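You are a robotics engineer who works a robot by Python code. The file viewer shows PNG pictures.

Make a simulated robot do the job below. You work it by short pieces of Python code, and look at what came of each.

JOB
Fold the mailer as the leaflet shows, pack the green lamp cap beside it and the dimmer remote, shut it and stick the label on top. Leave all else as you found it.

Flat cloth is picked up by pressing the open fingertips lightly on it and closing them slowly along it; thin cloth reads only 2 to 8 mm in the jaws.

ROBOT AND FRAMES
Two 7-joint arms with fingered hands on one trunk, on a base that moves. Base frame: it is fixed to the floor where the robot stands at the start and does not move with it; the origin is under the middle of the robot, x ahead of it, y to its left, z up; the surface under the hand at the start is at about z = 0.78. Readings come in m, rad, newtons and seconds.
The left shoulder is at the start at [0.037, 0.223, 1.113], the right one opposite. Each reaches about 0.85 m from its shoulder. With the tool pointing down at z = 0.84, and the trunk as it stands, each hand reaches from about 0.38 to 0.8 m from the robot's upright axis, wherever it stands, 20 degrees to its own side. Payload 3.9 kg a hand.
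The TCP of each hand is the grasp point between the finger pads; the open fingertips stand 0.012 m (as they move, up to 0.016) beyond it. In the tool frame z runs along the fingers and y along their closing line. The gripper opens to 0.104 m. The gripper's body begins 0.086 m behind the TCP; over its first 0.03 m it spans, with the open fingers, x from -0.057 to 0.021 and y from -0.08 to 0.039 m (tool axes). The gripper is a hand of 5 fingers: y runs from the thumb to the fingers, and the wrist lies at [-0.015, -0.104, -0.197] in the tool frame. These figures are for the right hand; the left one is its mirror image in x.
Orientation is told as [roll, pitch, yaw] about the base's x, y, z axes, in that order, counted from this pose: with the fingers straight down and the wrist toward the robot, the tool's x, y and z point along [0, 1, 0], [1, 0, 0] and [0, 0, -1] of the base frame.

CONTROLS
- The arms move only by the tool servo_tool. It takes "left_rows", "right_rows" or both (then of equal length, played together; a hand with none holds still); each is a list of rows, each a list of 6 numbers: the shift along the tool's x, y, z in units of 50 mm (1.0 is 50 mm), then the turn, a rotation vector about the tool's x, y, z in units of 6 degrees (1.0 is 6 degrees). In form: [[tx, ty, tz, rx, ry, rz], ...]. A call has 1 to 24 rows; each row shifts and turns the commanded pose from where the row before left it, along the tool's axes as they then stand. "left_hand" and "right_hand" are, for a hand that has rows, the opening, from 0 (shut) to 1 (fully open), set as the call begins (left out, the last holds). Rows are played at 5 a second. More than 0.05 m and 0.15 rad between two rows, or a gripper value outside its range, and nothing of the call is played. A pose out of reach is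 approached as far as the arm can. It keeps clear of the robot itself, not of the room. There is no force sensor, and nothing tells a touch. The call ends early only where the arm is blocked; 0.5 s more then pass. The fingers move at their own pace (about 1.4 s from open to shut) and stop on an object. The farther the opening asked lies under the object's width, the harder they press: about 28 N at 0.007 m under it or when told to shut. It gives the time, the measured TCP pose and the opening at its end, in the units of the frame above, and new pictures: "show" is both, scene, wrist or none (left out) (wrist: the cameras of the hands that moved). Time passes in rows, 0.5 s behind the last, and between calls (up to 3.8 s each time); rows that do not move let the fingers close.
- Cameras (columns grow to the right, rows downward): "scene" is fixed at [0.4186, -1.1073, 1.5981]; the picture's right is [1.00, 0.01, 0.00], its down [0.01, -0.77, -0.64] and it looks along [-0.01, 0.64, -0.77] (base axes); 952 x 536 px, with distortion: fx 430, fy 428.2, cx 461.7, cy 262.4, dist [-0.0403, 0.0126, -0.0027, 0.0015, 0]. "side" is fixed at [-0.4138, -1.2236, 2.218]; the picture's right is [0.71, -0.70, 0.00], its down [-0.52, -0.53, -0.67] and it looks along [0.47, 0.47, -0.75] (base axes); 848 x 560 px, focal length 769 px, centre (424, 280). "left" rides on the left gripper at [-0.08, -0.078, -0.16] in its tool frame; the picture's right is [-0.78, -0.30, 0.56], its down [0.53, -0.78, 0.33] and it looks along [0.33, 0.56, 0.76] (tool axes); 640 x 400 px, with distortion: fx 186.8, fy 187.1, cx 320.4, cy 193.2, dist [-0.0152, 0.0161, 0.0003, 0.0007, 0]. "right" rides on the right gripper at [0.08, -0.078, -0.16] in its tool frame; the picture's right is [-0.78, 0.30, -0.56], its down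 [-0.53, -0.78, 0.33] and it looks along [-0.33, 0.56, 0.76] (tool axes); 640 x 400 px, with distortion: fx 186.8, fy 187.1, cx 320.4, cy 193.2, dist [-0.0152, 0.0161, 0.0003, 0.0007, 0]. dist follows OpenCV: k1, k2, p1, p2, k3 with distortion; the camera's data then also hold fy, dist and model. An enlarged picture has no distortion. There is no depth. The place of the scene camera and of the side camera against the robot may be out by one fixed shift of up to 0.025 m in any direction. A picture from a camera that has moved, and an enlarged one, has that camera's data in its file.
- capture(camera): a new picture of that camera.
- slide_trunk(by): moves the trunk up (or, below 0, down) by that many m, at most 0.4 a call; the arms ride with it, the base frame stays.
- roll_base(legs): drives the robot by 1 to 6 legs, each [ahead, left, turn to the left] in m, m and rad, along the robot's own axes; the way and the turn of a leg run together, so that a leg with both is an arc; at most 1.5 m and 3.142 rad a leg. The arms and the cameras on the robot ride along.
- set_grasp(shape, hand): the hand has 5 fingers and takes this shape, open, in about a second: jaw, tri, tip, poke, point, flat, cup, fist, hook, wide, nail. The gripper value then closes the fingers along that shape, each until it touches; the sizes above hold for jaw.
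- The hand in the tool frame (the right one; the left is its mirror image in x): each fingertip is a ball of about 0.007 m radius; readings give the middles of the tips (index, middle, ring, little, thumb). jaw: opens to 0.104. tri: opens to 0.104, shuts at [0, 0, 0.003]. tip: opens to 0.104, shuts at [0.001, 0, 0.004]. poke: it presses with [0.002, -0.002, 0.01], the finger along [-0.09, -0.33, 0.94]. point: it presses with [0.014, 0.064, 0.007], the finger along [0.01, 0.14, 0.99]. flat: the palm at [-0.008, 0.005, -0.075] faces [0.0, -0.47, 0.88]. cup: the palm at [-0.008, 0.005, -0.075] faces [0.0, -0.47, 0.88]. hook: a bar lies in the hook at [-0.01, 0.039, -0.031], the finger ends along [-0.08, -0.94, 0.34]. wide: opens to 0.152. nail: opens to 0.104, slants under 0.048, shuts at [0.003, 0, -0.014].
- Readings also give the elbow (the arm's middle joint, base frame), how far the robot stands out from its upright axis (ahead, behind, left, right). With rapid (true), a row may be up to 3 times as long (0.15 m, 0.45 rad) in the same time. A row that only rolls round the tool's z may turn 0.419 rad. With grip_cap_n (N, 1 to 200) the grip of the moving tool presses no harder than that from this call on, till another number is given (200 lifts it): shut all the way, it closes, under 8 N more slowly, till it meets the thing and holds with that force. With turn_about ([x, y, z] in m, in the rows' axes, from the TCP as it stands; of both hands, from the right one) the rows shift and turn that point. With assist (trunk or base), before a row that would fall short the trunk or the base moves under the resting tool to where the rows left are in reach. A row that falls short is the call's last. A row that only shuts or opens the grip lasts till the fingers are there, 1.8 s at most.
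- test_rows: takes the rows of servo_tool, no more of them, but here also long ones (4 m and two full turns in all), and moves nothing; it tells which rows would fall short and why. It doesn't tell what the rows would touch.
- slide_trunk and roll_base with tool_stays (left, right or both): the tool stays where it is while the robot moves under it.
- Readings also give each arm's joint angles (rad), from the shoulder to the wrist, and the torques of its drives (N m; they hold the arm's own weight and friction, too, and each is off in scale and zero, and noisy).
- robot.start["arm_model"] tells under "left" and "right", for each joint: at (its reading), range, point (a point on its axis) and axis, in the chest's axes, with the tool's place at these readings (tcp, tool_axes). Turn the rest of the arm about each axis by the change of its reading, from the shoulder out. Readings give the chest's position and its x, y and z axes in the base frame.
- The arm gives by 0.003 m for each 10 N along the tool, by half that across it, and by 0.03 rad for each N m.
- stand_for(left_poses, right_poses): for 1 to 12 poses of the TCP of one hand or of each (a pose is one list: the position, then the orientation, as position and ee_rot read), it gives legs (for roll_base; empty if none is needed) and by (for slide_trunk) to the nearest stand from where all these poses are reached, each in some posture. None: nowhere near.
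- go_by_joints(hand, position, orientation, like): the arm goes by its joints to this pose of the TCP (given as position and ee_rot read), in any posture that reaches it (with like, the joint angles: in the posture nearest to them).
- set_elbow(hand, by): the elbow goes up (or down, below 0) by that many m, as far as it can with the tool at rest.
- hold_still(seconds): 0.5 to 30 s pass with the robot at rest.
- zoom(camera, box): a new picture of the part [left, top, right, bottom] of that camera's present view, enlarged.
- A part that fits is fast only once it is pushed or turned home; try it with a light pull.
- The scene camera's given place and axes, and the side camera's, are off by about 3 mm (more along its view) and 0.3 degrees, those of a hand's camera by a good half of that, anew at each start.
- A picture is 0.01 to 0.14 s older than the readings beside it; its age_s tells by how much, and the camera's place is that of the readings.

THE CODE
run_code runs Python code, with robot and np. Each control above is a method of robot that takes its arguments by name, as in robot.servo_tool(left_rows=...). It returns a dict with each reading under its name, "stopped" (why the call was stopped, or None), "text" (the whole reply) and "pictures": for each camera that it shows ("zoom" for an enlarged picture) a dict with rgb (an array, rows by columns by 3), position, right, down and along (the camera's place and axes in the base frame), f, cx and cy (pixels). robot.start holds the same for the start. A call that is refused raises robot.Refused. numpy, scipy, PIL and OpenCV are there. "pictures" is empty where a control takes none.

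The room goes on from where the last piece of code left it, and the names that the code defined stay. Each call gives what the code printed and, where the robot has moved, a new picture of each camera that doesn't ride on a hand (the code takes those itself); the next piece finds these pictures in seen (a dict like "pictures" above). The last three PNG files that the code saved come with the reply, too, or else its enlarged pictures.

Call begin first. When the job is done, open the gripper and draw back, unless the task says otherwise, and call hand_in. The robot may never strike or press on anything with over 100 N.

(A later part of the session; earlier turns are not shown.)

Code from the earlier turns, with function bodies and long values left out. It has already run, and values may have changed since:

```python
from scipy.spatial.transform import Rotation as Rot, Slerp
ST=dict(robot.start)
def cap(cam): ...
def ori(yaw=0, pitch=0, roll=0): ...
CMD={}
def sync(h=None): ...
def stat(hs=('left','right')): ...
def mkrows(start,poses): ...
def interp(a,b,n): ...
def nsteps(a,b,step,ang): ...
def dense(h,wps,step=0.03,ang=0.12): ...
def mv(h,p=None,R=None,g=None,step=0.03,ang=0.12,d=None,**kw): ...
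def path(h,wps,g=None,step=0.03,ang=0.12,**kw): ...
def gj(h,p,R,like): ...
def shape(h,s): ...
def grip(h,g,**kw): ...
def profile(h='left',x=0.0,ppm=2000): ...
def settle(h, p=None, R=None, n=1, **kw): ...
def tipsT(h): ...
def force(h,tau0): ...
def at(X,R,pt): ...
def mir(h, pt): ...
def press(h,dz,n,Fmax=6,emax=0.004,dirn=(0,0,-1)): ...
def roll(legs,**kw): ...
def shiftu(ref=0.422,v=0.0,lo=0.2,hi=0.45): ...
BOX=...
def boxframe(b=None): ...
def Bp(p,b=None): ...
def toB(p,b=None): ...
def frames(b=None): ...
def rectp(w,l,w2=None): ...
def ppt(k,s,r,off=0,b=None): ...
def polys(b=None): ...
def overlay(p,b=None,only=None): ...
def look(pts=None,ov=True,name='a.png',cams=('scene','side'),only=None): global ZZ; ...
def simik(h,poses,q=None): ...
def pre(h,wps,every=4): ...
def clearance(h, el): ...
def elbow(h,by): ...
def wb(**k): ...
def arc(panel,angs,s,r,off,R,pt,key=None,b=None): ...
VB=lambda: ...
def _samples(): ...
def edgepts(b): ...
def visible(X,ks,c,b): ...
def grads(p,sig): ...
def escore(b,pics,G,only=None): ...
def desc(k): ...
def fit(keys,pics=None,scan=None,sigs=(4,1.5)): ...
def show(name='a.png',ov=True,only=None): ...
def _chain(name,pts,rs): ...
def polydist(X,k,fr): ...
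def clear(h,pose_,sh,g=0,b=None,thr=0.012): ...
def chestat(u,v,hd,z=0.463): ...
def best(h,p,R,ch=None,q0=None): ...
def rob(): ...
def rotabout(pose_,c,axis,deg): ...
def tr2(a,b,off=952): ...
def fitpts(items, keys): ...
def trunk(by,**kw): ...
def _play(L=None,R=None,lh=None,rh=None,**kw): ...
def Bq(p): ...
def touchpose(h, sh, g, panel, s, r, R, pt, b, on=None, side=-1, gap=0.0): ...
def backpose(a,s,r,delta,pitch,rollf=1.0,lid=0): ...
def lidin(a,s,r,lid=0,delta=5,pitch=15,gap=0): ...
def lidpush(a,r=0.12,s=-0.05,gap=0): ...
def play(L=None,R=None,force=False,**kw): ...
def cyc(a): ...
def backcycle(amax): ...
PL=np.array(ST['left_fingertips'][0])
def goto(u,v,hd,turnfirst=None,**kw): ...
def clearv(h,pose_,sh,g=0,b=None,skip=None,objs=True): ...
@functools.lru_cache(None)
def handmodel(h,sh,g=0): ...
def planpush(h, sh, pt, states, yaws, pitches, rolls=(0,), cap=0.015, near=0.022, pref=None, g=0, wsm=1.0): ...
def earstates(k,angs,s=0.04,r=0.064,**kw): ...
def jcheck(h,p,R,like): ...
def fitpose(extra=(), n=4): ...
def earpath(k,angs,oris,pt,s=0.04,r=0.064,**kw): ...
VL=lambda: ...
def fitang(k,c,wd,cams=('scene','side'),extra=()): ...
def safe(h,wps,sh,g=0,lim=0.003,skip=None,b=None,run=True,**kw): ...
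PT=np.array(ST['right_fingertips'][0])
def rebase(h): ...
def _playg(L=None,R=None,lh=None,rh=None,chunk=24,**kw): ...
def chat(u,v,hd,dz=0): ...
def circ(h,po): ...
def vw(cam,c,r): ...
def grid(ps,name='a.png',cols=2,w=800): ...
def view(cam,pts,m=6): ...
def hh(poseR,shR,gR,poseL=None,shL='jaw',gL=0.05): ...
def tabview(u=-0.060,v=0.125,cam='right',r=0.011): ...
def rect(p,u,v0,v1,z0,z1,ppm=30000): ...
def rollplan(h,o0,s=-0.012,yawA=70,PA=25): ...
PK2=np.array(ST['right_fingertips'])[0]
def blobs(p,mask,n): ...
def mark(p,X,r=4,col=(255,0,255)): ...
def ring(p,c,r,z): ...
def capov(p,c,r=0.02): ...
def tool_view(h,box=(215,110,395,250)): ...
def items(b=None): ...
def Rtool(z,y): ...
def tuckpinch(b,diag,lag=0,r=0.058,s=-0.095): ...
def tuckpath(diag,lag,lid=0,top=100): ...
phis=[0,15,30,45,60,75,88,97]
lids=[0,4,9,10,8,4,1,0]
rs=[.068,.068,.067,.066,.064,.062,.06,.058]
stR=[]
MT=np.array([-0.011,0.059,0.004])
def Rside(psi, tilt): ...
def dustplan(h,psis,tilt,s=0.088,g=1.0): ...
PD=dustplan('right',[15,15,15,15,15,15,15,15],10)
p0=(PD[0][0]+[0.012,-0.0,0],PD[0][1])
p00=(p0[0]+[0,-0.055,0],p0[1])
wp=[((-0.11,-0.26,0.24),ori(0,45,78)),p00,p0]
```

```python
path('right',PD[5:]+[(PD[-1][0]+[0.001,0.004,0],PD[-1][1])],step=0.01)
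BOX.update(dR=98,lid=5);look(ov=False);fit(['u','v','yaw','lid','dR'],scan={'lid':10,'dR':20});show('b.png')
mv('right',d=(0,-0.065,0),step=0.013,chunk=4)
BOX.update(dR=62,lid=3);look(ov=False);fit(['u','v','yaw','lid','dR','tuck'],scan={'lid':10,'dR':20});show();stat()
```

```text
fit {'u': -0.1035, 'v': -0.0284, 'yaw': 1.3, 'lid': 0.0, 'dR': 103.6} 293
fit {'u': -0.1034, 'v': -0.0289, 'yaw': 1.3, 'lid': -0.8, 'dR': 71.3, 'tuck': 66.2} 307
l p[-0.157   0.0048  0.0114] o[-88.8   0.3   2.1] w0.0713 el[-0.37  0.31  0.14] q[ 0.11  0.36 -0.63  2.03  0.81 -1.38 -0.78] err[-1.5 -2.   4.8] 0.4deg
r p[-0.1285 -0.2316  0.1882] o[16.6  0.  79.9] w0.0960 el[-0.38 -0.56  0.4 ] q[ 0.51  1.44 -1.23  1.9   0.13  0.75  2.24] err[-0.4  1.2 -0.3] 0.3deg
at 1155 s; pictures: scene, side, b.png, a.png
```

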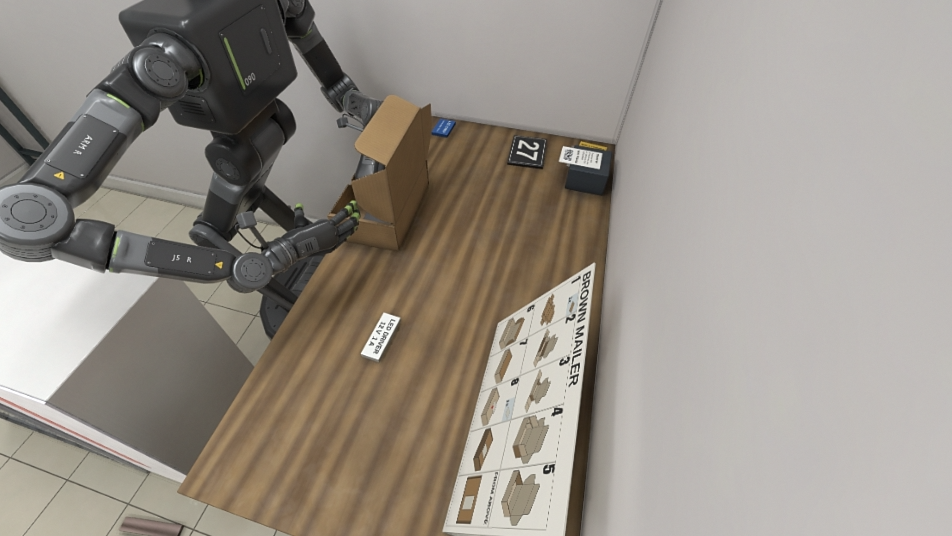

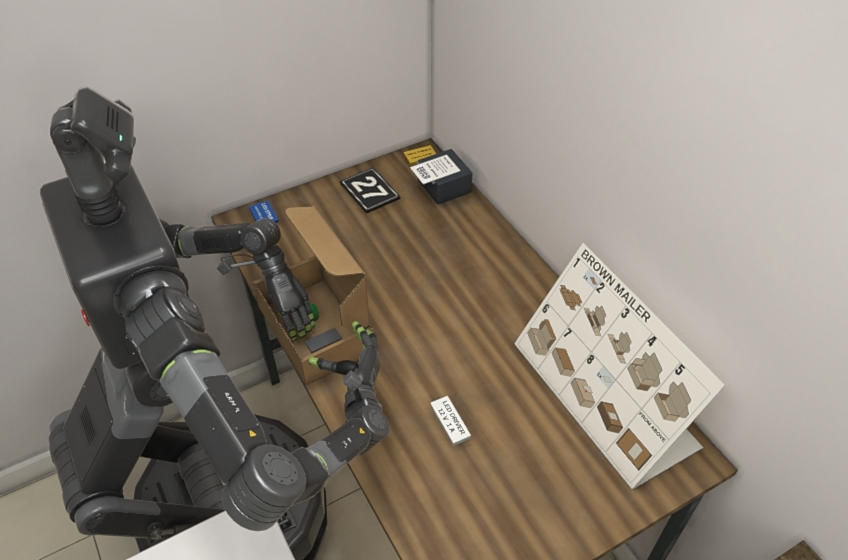

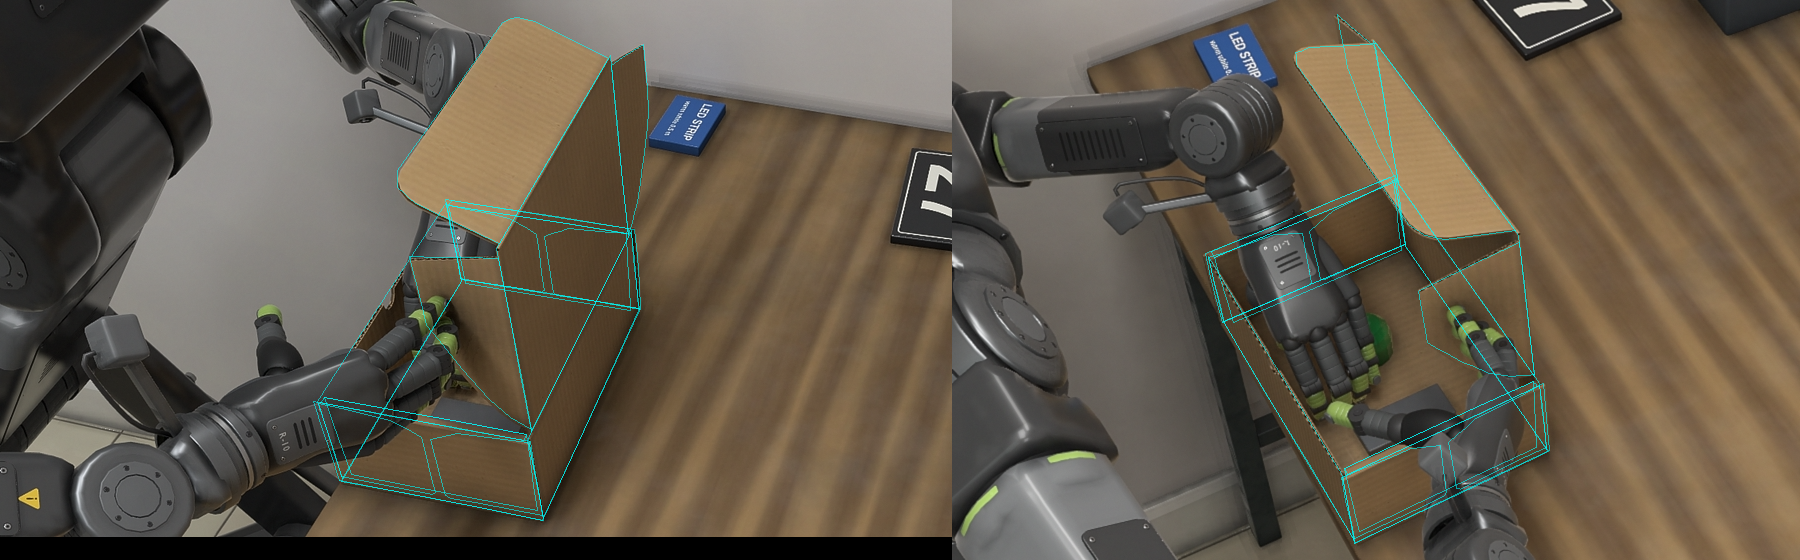

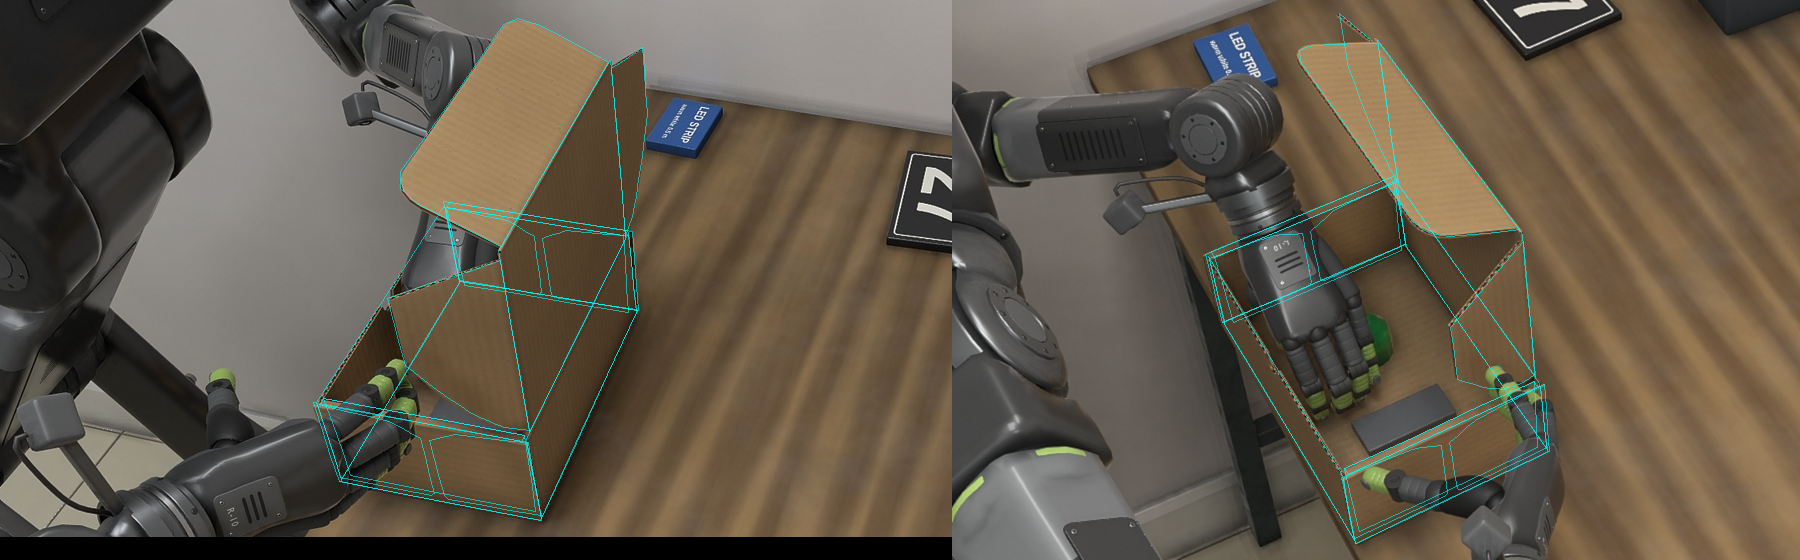

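```python
items()
yw=BOX['yaw']
mv('left',d=(0,0,0.012))
RL=ori(-90+yw,0,6);RR=ori(90+yw,0,-6)
pl=(Bp((-0.055,0.129,0.068)),RL);pr=(Bp((-0.055,-0.129,0.068)),RR)
print(clear('left',pl,'jaw',0.45,thr=0.03));print(clear('right',pr,'jaw',0.45,thr=0.03))
wl=[(Bp((-0.052,0.035,0.06)),ori(-90+yw,0,4)),(Bp((-0.06,0.04,0.118)),RL),(pl[0]+[0,0,0.05],RL)]
wr=[((-0.16,-0.27,0.17),ori(45,0,35)),((-0.16,-0.2,0.13),RR),(pr[0]+[0,0,0.05],RR)]
pre('left',wl+[pl]);pre('right',wr+[pr])
safe('left',wl,'jaw',0.7,run=False);safe('right',wr,'jaw',1.0,run=False)
```

```text
F/index:14 iL/little_tip:14 sL/little_tip:16 oL/thumb_tip:17 eFL/thumb_tip:20 eBL/little_tip:29
F/index:14 iR/little_tip:15 sR/little_tip:16 oR/thumb_tip:17 eFR/thumb_tip:20 dR/palm:20 eBR/little_tip:29
0 [ 0.15  0.35 -0.63  2.1   0.79 -1.46 -0.72] e0.000 el [-0.36  0.31  0.14] wr [-0.15  0.11  0.24]
4 [ 0.21  0.41 -0.52  2.34  0.9  -1.64 -0.6 ] e0.000 el [-0.34  0.33  0.15] wr [-0.17  0.14  0.32]
8 [ 0.02  0.56 -0.37  2.27  0.99 -1.47 -0.83] e0.000 el [-0.4   0.37  0.16] wr [-0.17  0.2   0.27]
0 [ 0.55  1.46 -1.23  1.9  -0.    0.77  2.3 ] e0.000 el [-0.39 -0.56  0.4 ] wr [-0.16 -0.46  0.22]
4 [ 0.69  1.51 -1.2   1.97 -0.51  0.79  2.49] e0.000 el [-0.39 -0.57  0.42] wr [-0.14 -0.45  0.28]
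8 [ 0.78  1.52 -1.16  2.1  -0.96  0.83  2.59] e0.000 el [-0.39 -0.57  0.42] wr [-0.14 -0.42  0.32]
12 [ 0.8   1.41 -1.15  2.21 -1.27  0.84  2.48] e0.000 el [-0.36 -0.56  0.4 ] wr [-0.15 -0.36  0.33]
16 [ 0.82  1.29 -1.19  2.32 -1.62  0.87  2.39] e0.000 el [-0.34 -0.55  0.37] wr [-0.16 -0.3   0.33]
20 [ 0.74  1.1  -1.28  2.23 -1.87  0.82  2.5 ] e0.000 el [-0.3  -0.52  0.32] wr [-0.16 -0.26  0.27]
[30. 30. 30. 31. 33. 35. 38. 42. 46. 50. 41. 32. 26. 20. 13.  6. -0.  3.  9. 16. 22. 22. 21. 21.]
dR/little:-0
Traceback (most recent call last):
  File "code201", line 10, in <module>
    safe('left',wl,'jaw',0.7,run=False);safe('right',wr,'jaw',1.0,run=False)
                                        ~~~~^^^^^^^^^^^^^^^^^^^^^^^^^^^^^^^^
  File "code88", line 6, in safe
    i=int(np.argmin(np.where(ok,9,cl)));print(np.round(cl*1000));print(clear(h,dense(h,wps,0.02,0.1)[i],sh,g,b));raise RuntimeError('path not clear')
                                                                                                                 ^^^^^^^^^^^^^^^^^^^^^^^^^^^^^^^^^^^^
RuntimeError: path not clear
at 1158 s; pictures: scene, side
```

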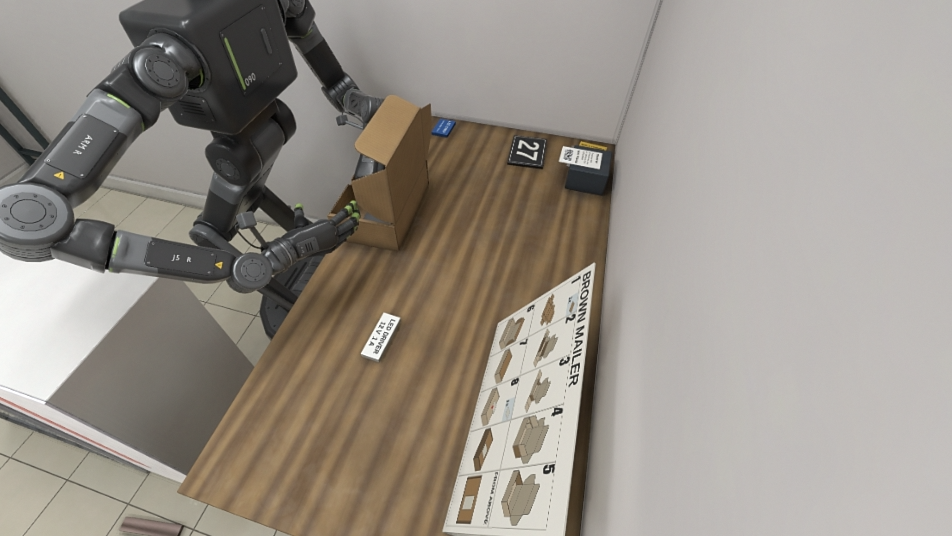

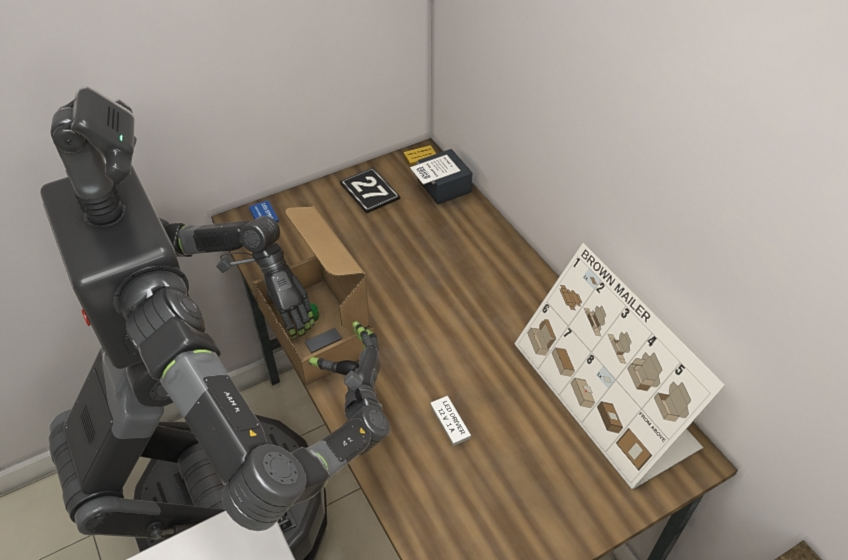

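```python
wr=[((-0.16,-0.28,0.17),ori(45,0,35)),((-0.165,-0.26,0.13),RR),(pr[0]+[0,0,0.05],RR)]
grip('right',0.45)
safe('right',wr,'jaw',0.45,chunk=4)
safe('left',wl,'jaw',0.7,chunk=3)
grip('left',0.45)
play(L=dense('left',[pl],0.017),R=dense('right',[pr],0.017),chunk=3)
stat();look()
```

```text
l p[-0.1606  0.0975  0.069 ] o[-89.2  -0.2   5.8] w0.0460 el[-0.39  0.37  0.16] q[ 0.02  0.56 -0.37  2.26  1.   -1.48 -0.84] err[ 0.8 -1.3 -0.6] 0.6deg
r p[-0.1552 -0.1588  0.0683] o[91.   0.3 -5.7] w0.0464 el[-0.3  -0.52  0.32] q[ 0.75  1.09 -1.29  2.23 -1.87  0.82  2.52] err[ 0.2  0.4 -1.3] 0.5deg
at 1176 s; pictures: scene, side, a.png
```

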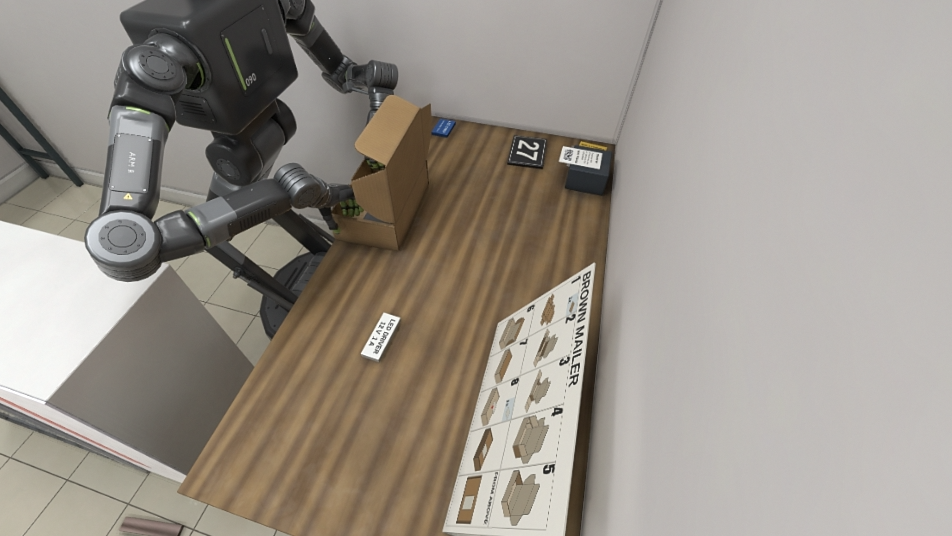

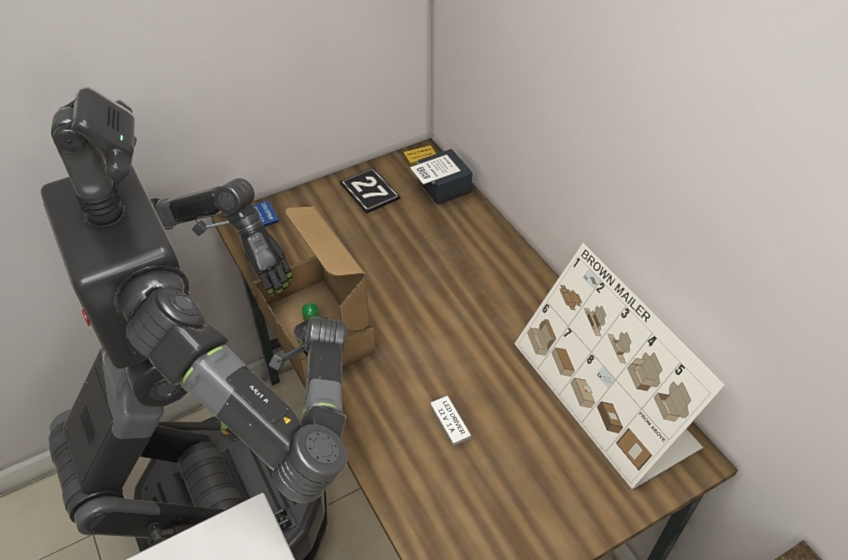

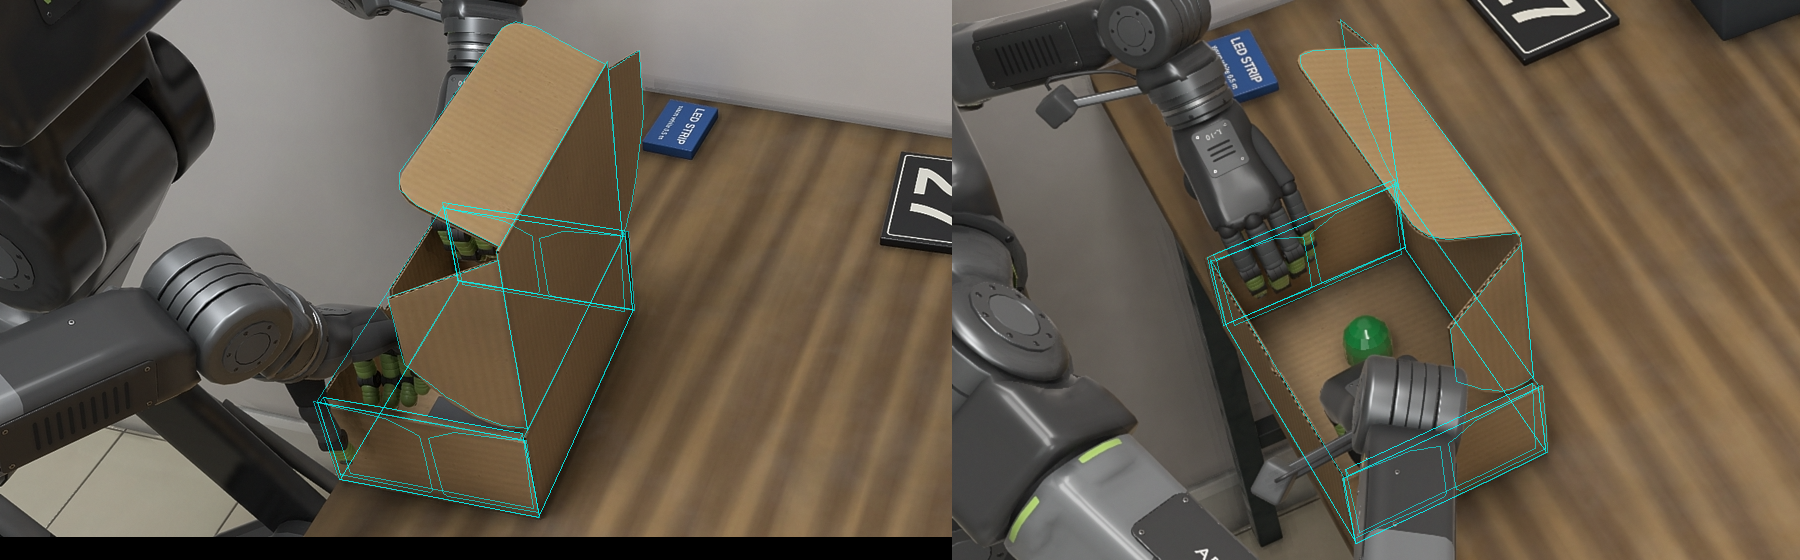

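```python
play(L=[CMD['left']],R=[CMD['right']],lh=0.0,rh=0.0,grip_cap_n=10)
stat()
dd=np.array([0.045,-0.04,0.0005])
play(L=dense('left',[(CMD['left'][0]+dd,CMD['left'][1])],0.008),R=dense('right',[(CMD['right'][0]+dd,CMD['right'][1])],0.008))
play(L=[CMD['left']],R=[CMD['right']],lh=0.45,rh=0.45,grip_cap_n=200)
BOX['u']+=0.045;BOX['v']-=0.04
look(ov=False);fitpose();fit(['lid','dR','tuck','dL']);show();stat()
```

```text
l p[-0.1609  0.0964  0.0699] o[-89.6  -0.2   6. ] w0.0032 el[-0.39  0.37  0.16] q[ 0.03  0.56 -0.37  2.26  1.   -1.48 -0.84] err[ 0.5 -2.4  0.3] 0.9deg
r p[-0.1567 -0.1579  0.0698] o[91.4  0.2 -5.8] w0.0051 el[-0.3  -0.52  0.32] q[ 0.75  1.09 -1.29  2.23 -1.87  0.82  2.51] err[-1.3  1.2  0.2] 0.3deg
pose {'u': -0.0592, 'v': -0.0666, 'yaw': 1.4} 336
fit {'lid': -0.6, 'dR': 71.1, 'tuck': 65.9, 'dL': -0.3} 341
l p[-0.1149  0.0579  0.0693] o[-89.1   0.2   6. ] w0.0436 el[-0.34  0.33  0.15] q[ 0.19  0.43 -0.46  2.12  0.94 -1.52 -0.82] err[ 1.5 -0.8 -0.8] 0.4deg
r p[-0.1106 -0.1988  0.0714] o[91.1  0.2 -5.8] w0.0456 el[-0.3  -0.53  0.33] q[ 0.79  1.12 -1.24  2.07 -1.63  0.84  2.26] err[-0.2  0.4  1.3] 0.4deg
at 1183 s; pictures: scene, side, a.png
```

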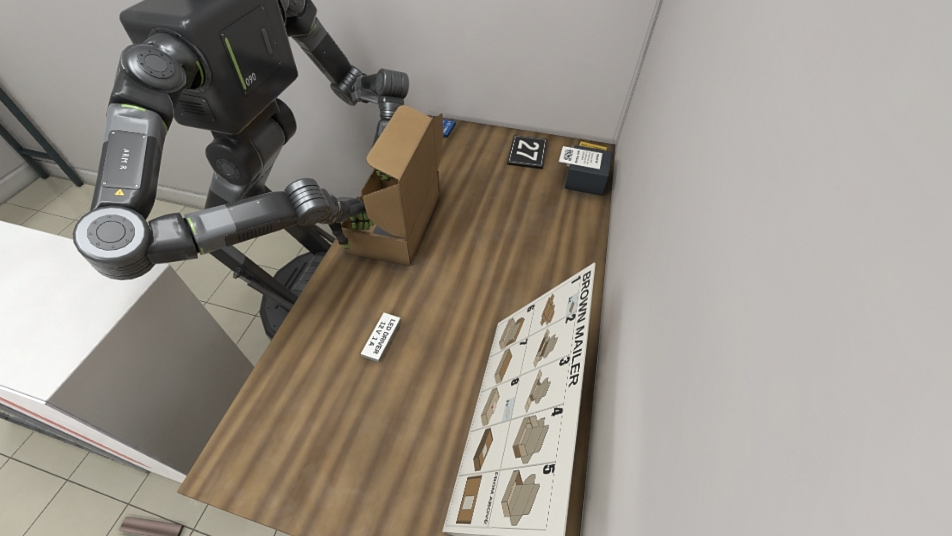

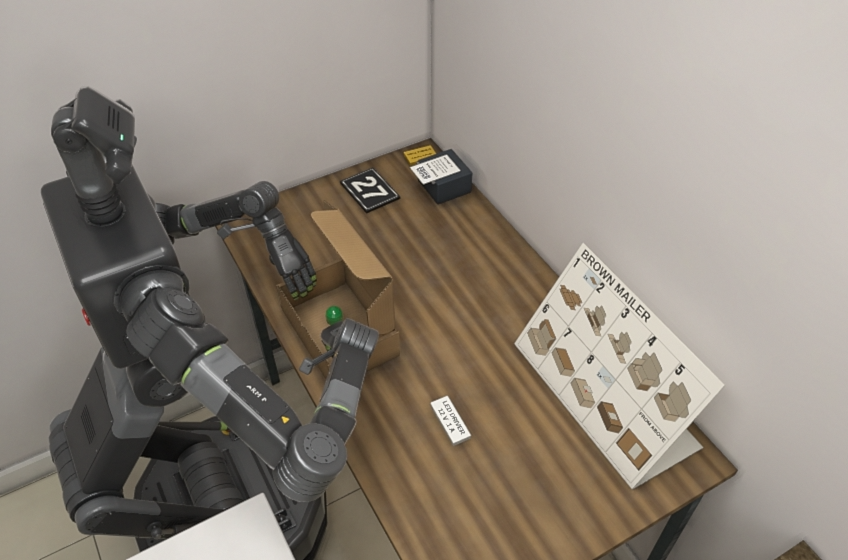

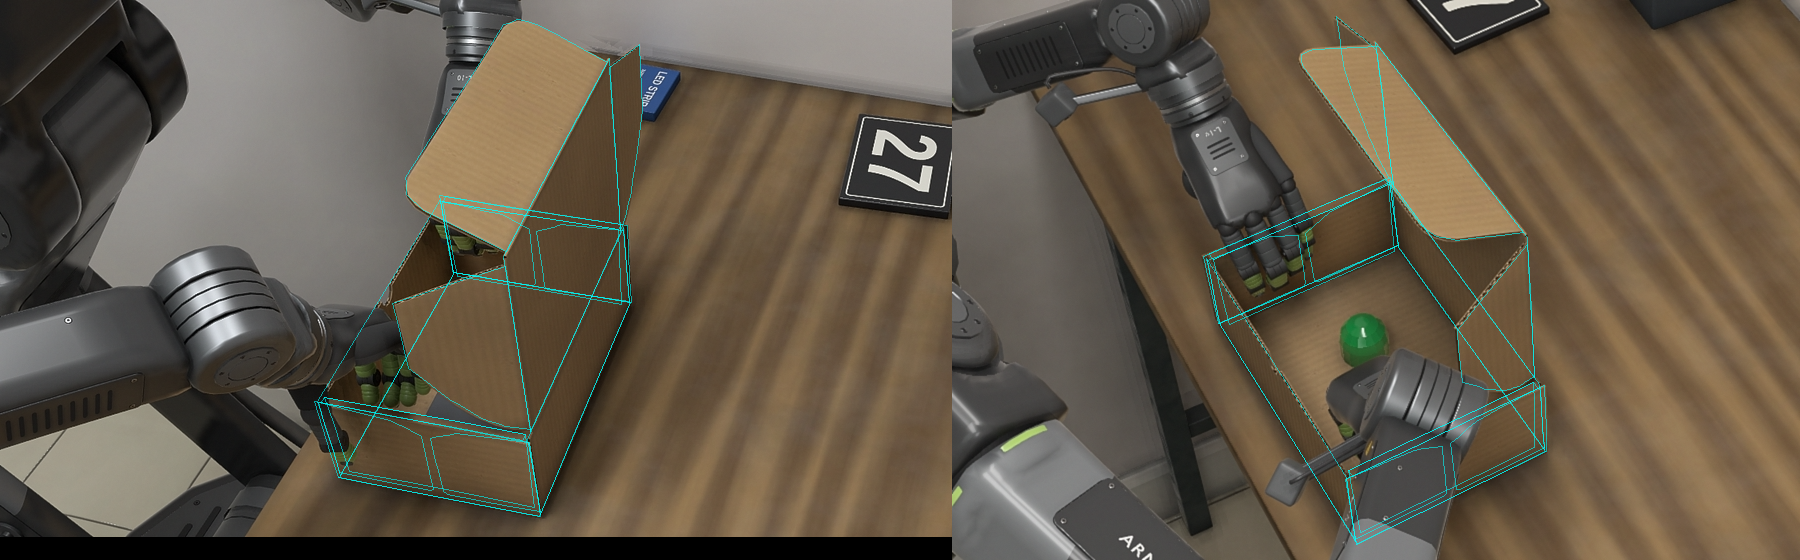

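```python
items();yw=BOX['yaw']
for y_,ro,uu,vv in[(90,-4,-0.055,-0.046),(90,-8,-0.052,-0.046),(78,-4,-0.05,-0.05),(80,-8,-0.048,-0.05)]:
    po=(Bp((uu,vv,0.011)),ori(y_+yw,0,ro));print(y_,ro,clear('right',po,'jaw',0.7,wb(lid=12),thr=0.02))
for tilt,ps in((25,10),(35,10)):
    PDL=dustplan('left',[ps]*8,tilt)
    p0=(PDL[0][0]+[0.012,-0.0,0],PDL[0][1]);p00=(p0[0]+[0,0.04,0],p0[1])
    wl=[(CMD['left'][0]+[0,0,0.05],CMD['left'][1]),((-0.09,0.17,0.15),ori(-55,0,-25)),p00,p0]
    pre('left',wl+PDL,every=5)
    print([round(clearv('left',w,'jaw',1.0)*1000) for w in dense('left',wl,0.02,0.1)])
```

```text
90 -4 dR/wrist_tip:-14 base/index_tip:0 cap/little:1 table/index_tip:2 F/index:7 remote/ring_tip:17
90 -8 dR/wrist_tip:-4 base/index_tip:-0 table/index_tip:1 cap/little:2 F/index:4 remote/ring_tip:17
78 -4 base/index_tip:0 table/index_tip:2 dR/wrist:2 remote/ring_tip:6 cap/middle:7 F/thumb:10
80 -8 base/index_tip:-0 table/index_tip:1 cap/ring:6 F/thumb:7 remote/ring_tip:8 dR/wrist:10
0 [-0.022  0.134  0.19 ] dL/index:0 | dL/index:0
15 [-0.05   0.134  0.189] dL/index:0 | dL/index:-7
30 [-0.077  0.128  0.184] dL/index_tip:0 | dL/middle_tip:-7
45 [-0.092  0.119  0.181] dL/index_tip:0 | dL/middle_tip:-6
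60 [-0.099  0.107  0.181] dL/index_tip:-0 | dL/index_tip:-7
75 [-0.1    0.094  0.184] dL/index_tip:0 | dL/index_tip:-2
88 [-0.099  0.08   0.188] dL/index_tip:0 | dL/index_tip:-0
97 [-0.097  0.071  0.189] dL/index_tip:-0 | dL/index_tip:-0
0 [ 0.24  0.42 -0.46  2.16  0.96 -1.58 -0.75] e0.000 el [-0.33  0.33  0.15] wr [-0.12  0.16  0.29]
5 [ 0.27  0.46 -0.18  2.08  1.2  -1.72 -0.46] e0.000 el [-0.33  0.35  0.16] wr [-0.09  0.25  0.32]
10 [ 0.25  0.46  0.07  1.9   1.37 -1.73 -0.17] e0.000 el [-0.33  0.35  0.16] wr [-0.07  0.34  0.31]
15 [ 0.19  0.34  0.26  1.83  1.39 -1.57  0.14] e0.000 el [-0.34  0.32  0.14] wr [-0.08  0.37  0.27]
20 [ 0.12  0.22  0.25  1.93  1.29 -1.44  0.34] e0.000 el [-0.36  0.28  0.13] wr [-0.1   0.33  0.26]
25 [-0.13  0.13  0.25  2.21  1.24 -1.42  0.37] e0.000 el [-0.44  0.25  0.12] wr [-0.18  0.29  0.25]
27 [-0.11  0.09  0.19  2.23  1.17 -1.4   0.4 ] e0.000 el [-0.44  0.24  0.12] wr [-0.17  0.27  0.26]
[18, 21, 31, 40, 37, 33, 34, 38, 30, 22, 23, 21, 20, 16, 12, 7, 8, 4, 2, 9, 18, 27, 17, 10]
0 [-0.02   0.132  0.19 ] dL/index:-0 | dL/index:-0
15 [-0.049  0.132  0.189] dL/index:0 | dL/index:-7
30 [-0.075  0.127  0.184] dL/index_tip:-0 | dL/middle_tip:-7
45 [-0.09   0.119  0.181] dL/index_tip:-0 | dL/index:-6
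60 [-0.098  0.108  0.181] dL/index_tip:0 | dL/index_tip:-7
75 [-0.1    0.094  0.184] dL/index_tip:-0 | dL/index_tip:-2
88 [-0.099  0.081  0.187] dL/index_tip:0 | dL/index_tip:-0
97 [-0.098  0.071  0.188] dL/index_tip:-0 | dL/index_tip:-0
0 [ 0.24  0.42 -0.46  2.16  0.96 -1.58 -0.75] e0.000 el [-0.33  0.33  0.15] wr [-0.12  0.16  0.29]
5 [ 0.27  0.46 -0.18  2.08  1.2  -1.72 -0.46] e0.000 el [-0.33  0.35  0.16] wr [-0.09  0.25  0.32]
10 [ 0.25  0.47  0.07  1.92  1.34 -1.72 -0.15] e0.000 el [-0.33  0.35  0.16] wr [-0.07  0.33  0.31]
15 [ 0.2   0.34  0.24  1.9   1.27 -1.54  0.23] e0.000 el [-0.34  0.32  0.14] wr [-0.08  0.36  0.29]
20 [ 0.07  0.25  0.23  2.1   1.17 -1.48  0.39] e0.000 el [-0.38  0.29  0.13] wr [-0.13  0.32  0.29]
25 [-0.08  0.16  0.15  2.31  1.05 -1.46  0.45] e0.000 el [-0.43  0.26  0.12] wr [-0.18  0.26  0.29]
26 [-0.07  0.15  0.12  2.31  1.02 -1.45  0.46] e0.000 el [-0.43  0.26  0.12] wr [-0.18  0.26  0.29]
[18, 21, 31, 40, 37, 33, 34, 38, 30, 22, 23, 21, 19, 14, 8, 6, 6, -1, 6, 16, 27, 17, 9]
at 1183 s; pictures: none, as the robot has not moved
```

```python
import io,contextlib
with contextlib.redirect_stdout(io.StringIO()): PDL=dustplan('left',[10]*8,25)
p0=(PDL[0][0]+[0.012,-0.0,0],PDL[0][1]);p00=(p0[0]+[0,0.04,0],p0[1])
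wl=[(CMD['left'][0]+[0,0,0.05],CMD['left'][1]),((-0.11,0.18,0.15),ori(-50,0,-28)),((-0.08,0.18,0.18),p0[1])]
safe('left',wl,'jaw',0.45,chunk=3)
ph=(Bp((-0.049,-0.05,0.011)),ori(80+yw,0,-7))
safe('right',[(CMD['right'][0]+[-0.003,0,0.047],CMD['right'][1]),(ph[0]+[-0.008,0,0.105],ph[1])],'jaw',0.45,chunk=4)
grip('right',0.7)
safe('right',[(ph[0]+[0,0,0.06],ph[1]),(ph[0]+[0,0,0.012],ph[1])],'jaw',0.7,step=0.02,chunk=4)
rebase('right');mv('right',ph[0]+[0,0,0.004],ph[1])
tauR=np.array(ST['right_joint torques'])
press('right',0.002,8,Fmax=11,emax=0.007)
grid([cap('right'),vw('side',(0,0,0.05),0.17)],'a.png',2,800)
```

```text
rebase right [0.2 0.6 0.8] [-0.02  0.06 -0.05]
[-107.  -117.8   14.6] [0.6 1.7 0.2] [ 0.7  0.8 -0.8] [ 9.9 11.7 19.1 32.6 14. ] [0.  0.  0.  0.  1.5]
[-107.  -117.8   12.6] [0.2 0.1 0.3] [-0.2 -0.5  1.1] [ 8.   9.9 17.3 30.8 10.6] [0.  0.  0.  0.  1.2]
[-107.  -117.8   10.6] [0.1 0.3 2. ] [ 0.6  1.  -2.8] [ 7.8  9.7 17.1 30.5  9.9] [0.  0.  0.  0.  0.5]
[-107.  -117.8    8.6] [-0.7  1.7  3.5] [ 1.   1.3 -5.1] [ 7.5  9.4 16.8 30.3  9.4] [0.  0.  0.  0.  0.8]
[-107.  -117.8    6.6] [-0.5  2.   5.2] [-0.2 -0.6 -7.1] [ 8.4  9.4 16.9 30.4  9.5] [1.4 0.  0.  0.  0.7]
[-107.  -117.8    4.6] [-0.9  2.7  8.3] [  0.1   1.5 -12.5] [ 9.3 10.4 17.9 31.4  9.3] [1.4 0.  0.  0.  1. ]
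at 1203 s; pictures: scene, side, a.png
```

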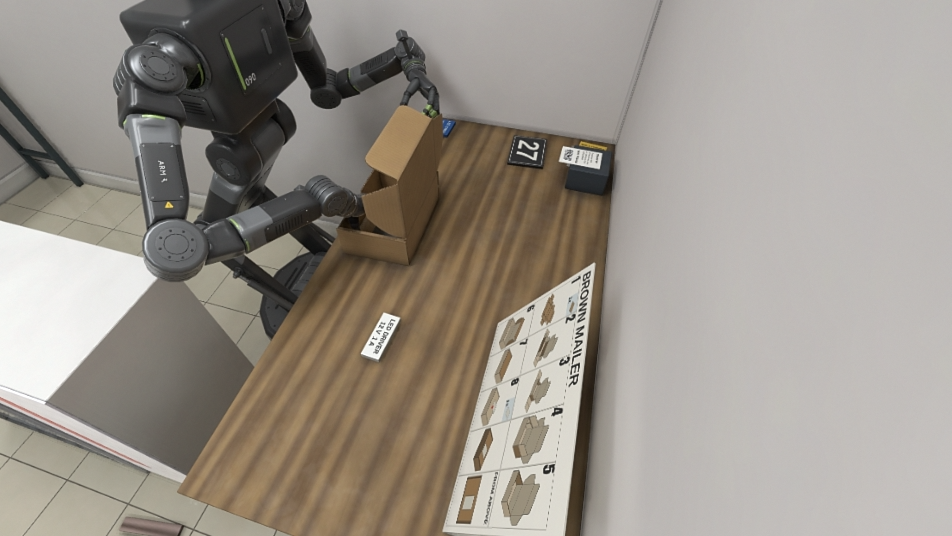

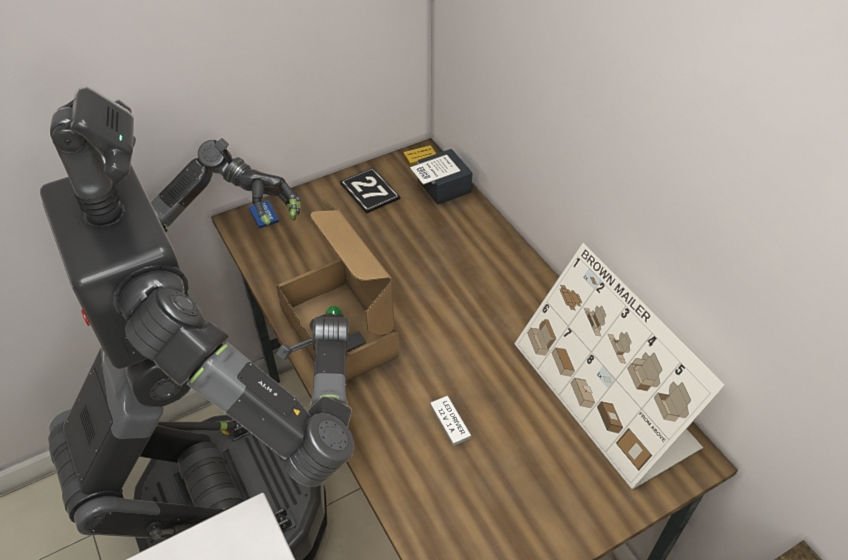

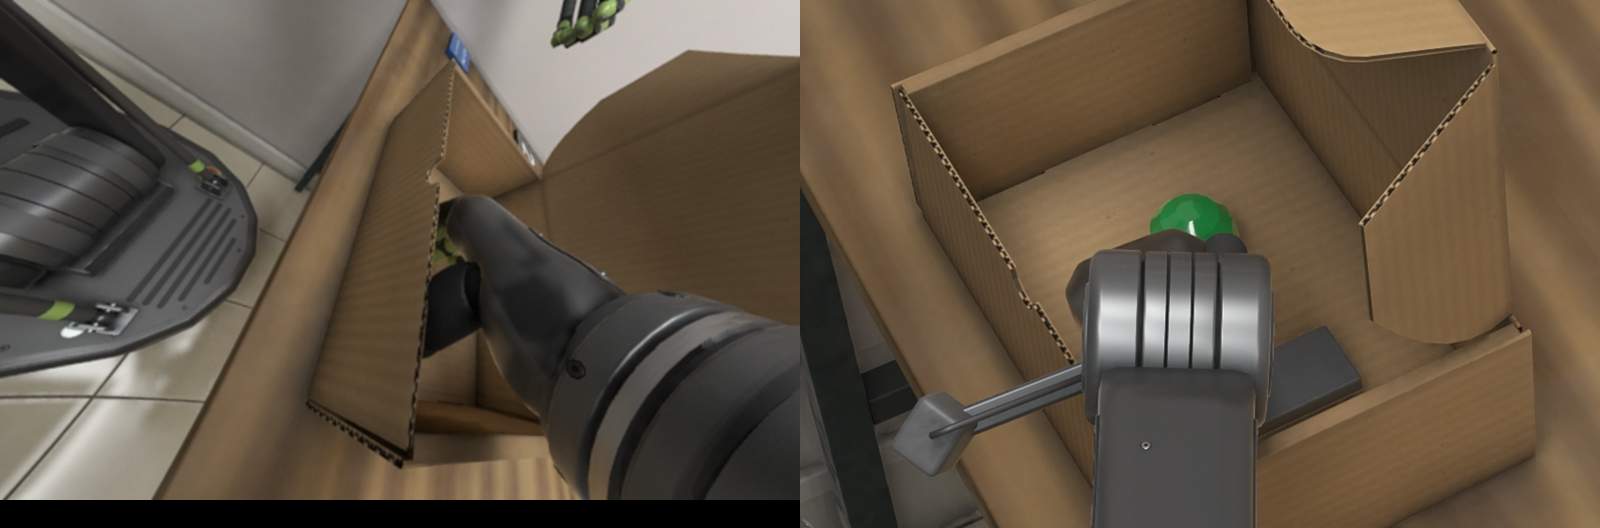

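```python
grip('left',1.0)
safe('left',[p00,p0],'jaw',1.0,chunk=3)
path('left',PDL[:5],step=0.012,chunk=4)
BOX.update(dL=60,lid=8);look(ov=False);fit(['u','v','yaw','lid','dL'],scan={'lid':10,'dL':20});show('b.png')
if abs(BOX['dL']-60)<12:
    path('left',PDL[5:],step=0.01,chunk=4)
    BOX.update(dL=98,lid=2);look(ov=False);fit(['u','v','yaw','lid','dL'],scan={'lid':10,'dL':20});show()
stat()
```

```text
fit {'u': -0.0601, 'v': -0.0668, 'yaw': 0.9, 'lid': 8.8, 'dL': 50.6} 342
fit {'u': -0.06, 'v': -0.067, 'yaw': 0.8, 'lid': 2.2, 'dL': 104.1} 358
l p[-0.0977  0.0719  0.1894] o[ -8.8   0.1 -65.2] w0.1032 el[-0.45  0.28  0.12] q[-0.13  0.24  0.11  2.23  1.23 -1.26  0.45] err[-0.6  1.   0.8] 0.3deg
r p[-0.1072 -0.1146  0.0129] o[81.5  0.6 -7. ] w0.0691 el[-0.27 -0.48  0.28] q[ 0.7   0.87 -1.33  2.01 -2.14  0.74  2.75] err[-0.3  3.3  8.3] 0.6deg
at 1212 s; pictures: scene, side, b.png, a.png
```

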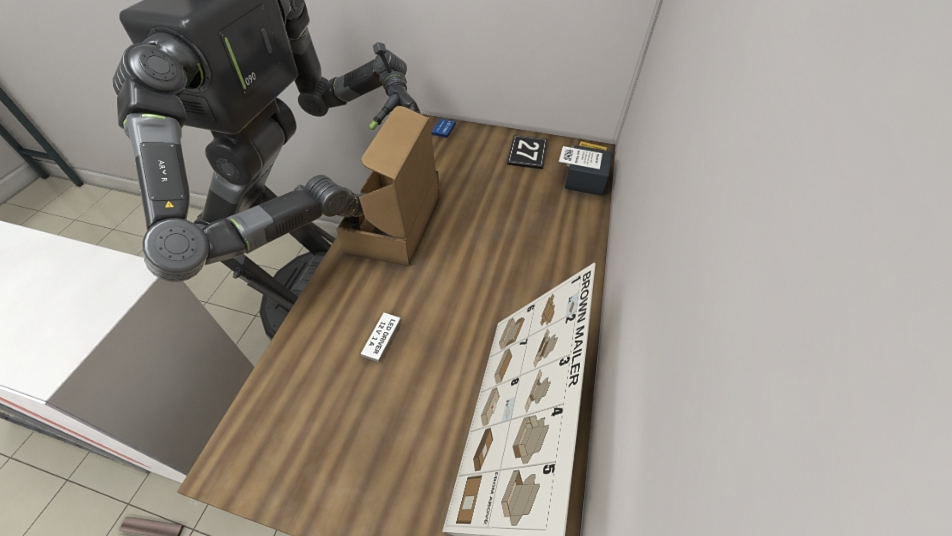

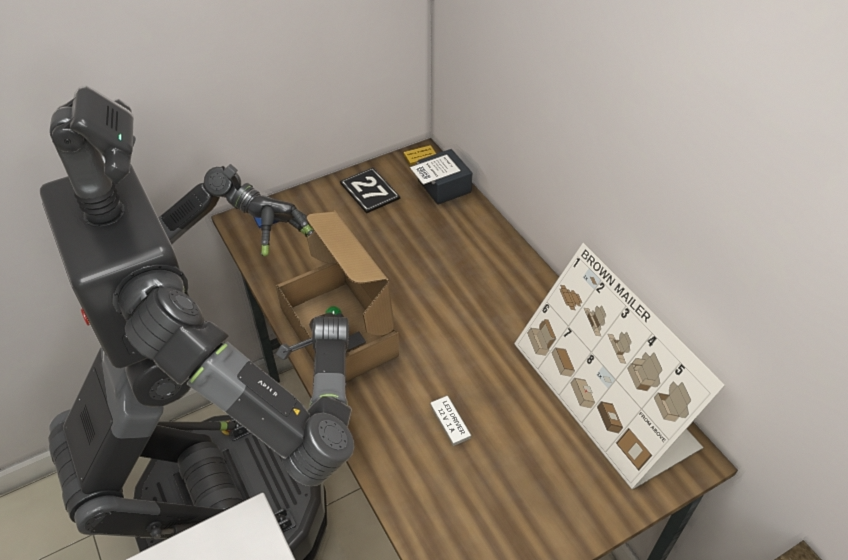

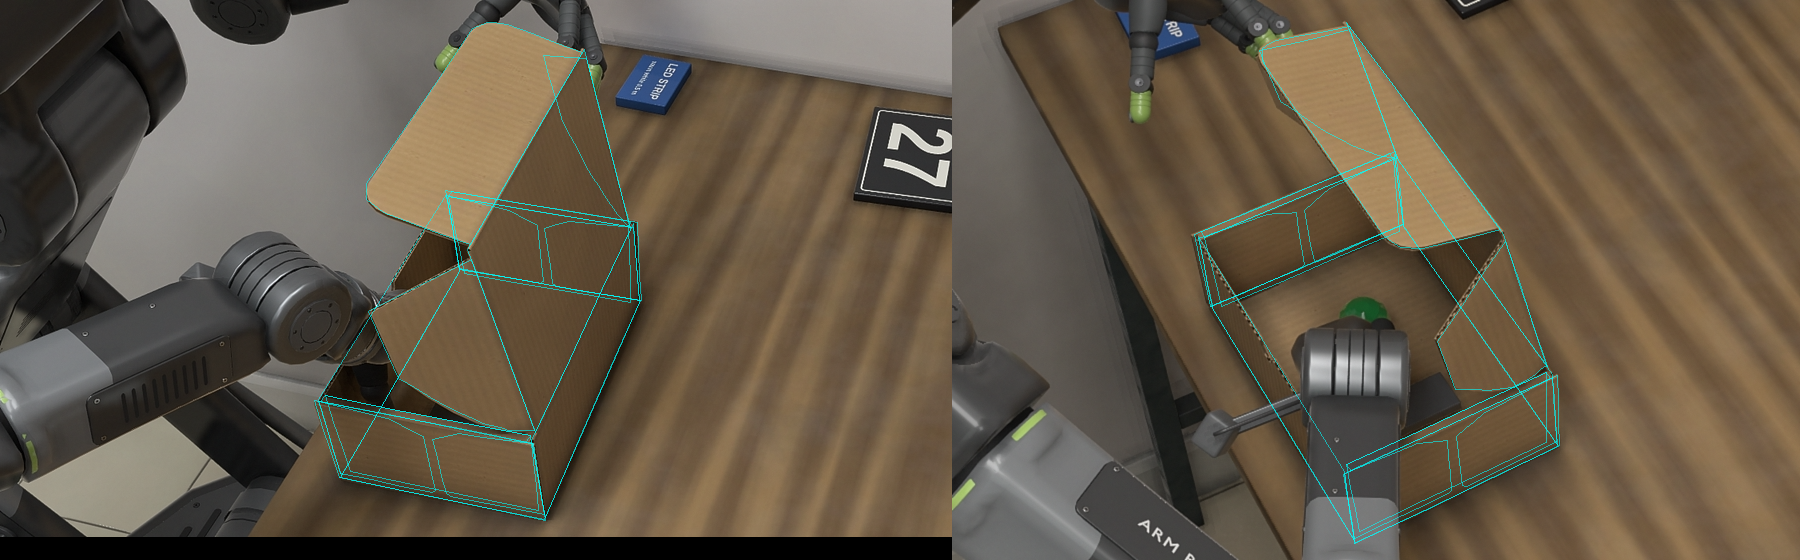

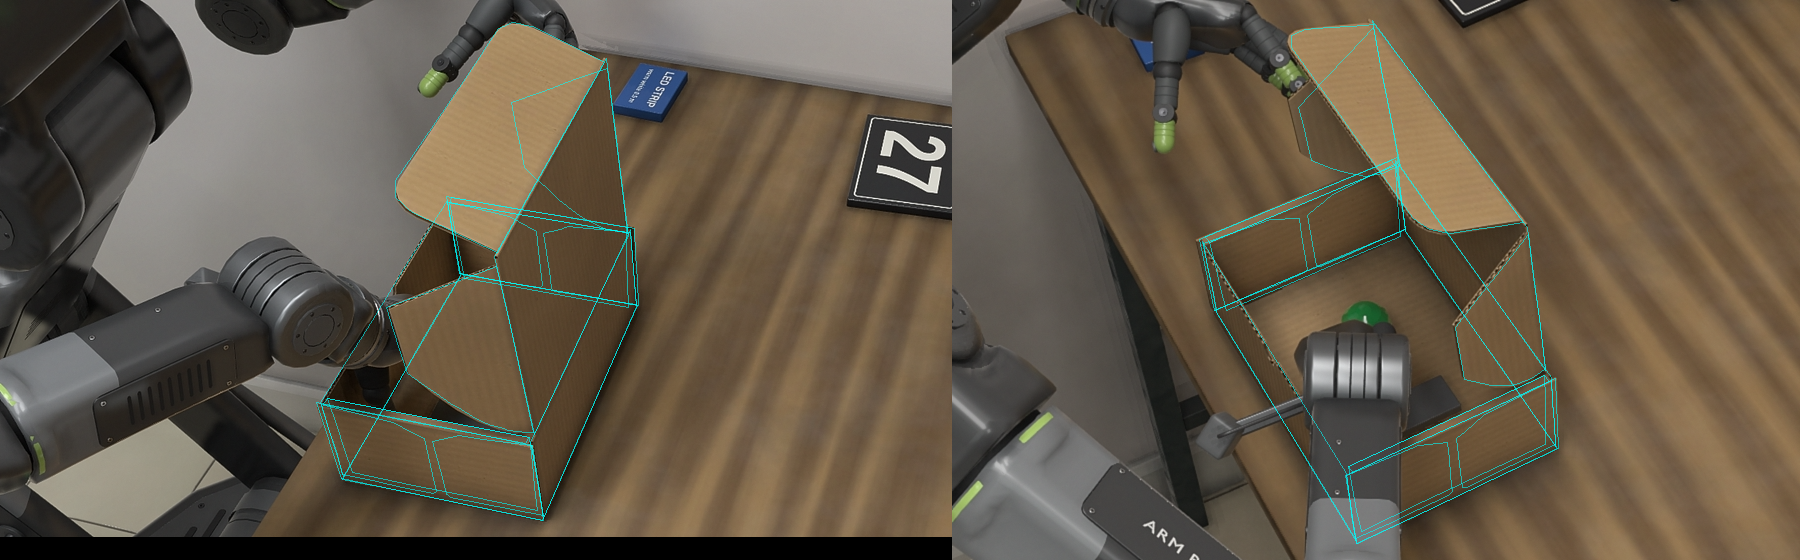

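```python
mv('left',d=(0.001,-0.003,0))
mv('left',d=(0,0.065,0),step=0.016,chunk=4)
BOX.update(dL=66,lid=0)
mv('right',d=(0,0,0.015),step=0.008)
safe('right',[(CMD['right'][0]+[0,0,0.04],CMD['right'][1]),(CMD['right'][0]+[-0.012,0,0.1],CMD['right'][1])],'jaw',0.7,chunk=4)
look(ov=False,cams=('scene','side','right'));fit(['u','v','yaw','lid','dL','dR','tuck'],scan={'lid':5,'dL':15});show();stat()
```

```text
fit {'u': -0.061, 'v': -0.0677, 'yaw': 0.9, 'lid': -0.2, 'dL': 70.1, 'dR': 71.3, 'tuck': 67.8} 420
l p[-0.0941  0.1334  0.1886] o[ -9.    0.1 -65. ] w0.1042 el[-0.44  0.32  0.14] q[-0.14  0.34  0.26  2.15  1.43 -1.31  0.37] err[ 2.   0.5 -0. ] 0.4deg
r p[-0.1202 -0.1182  0.1214] o[81.4 -0.  -7.1] w0.0729 el[-0.26 -0.5   0.31] q[ 0.87  0.96 -1.23  2.28 -2.02  0.96  2.91] err[-1.3 -0.3  1.8] 0.1deg
at 1218 s; pictures: scene, side
```

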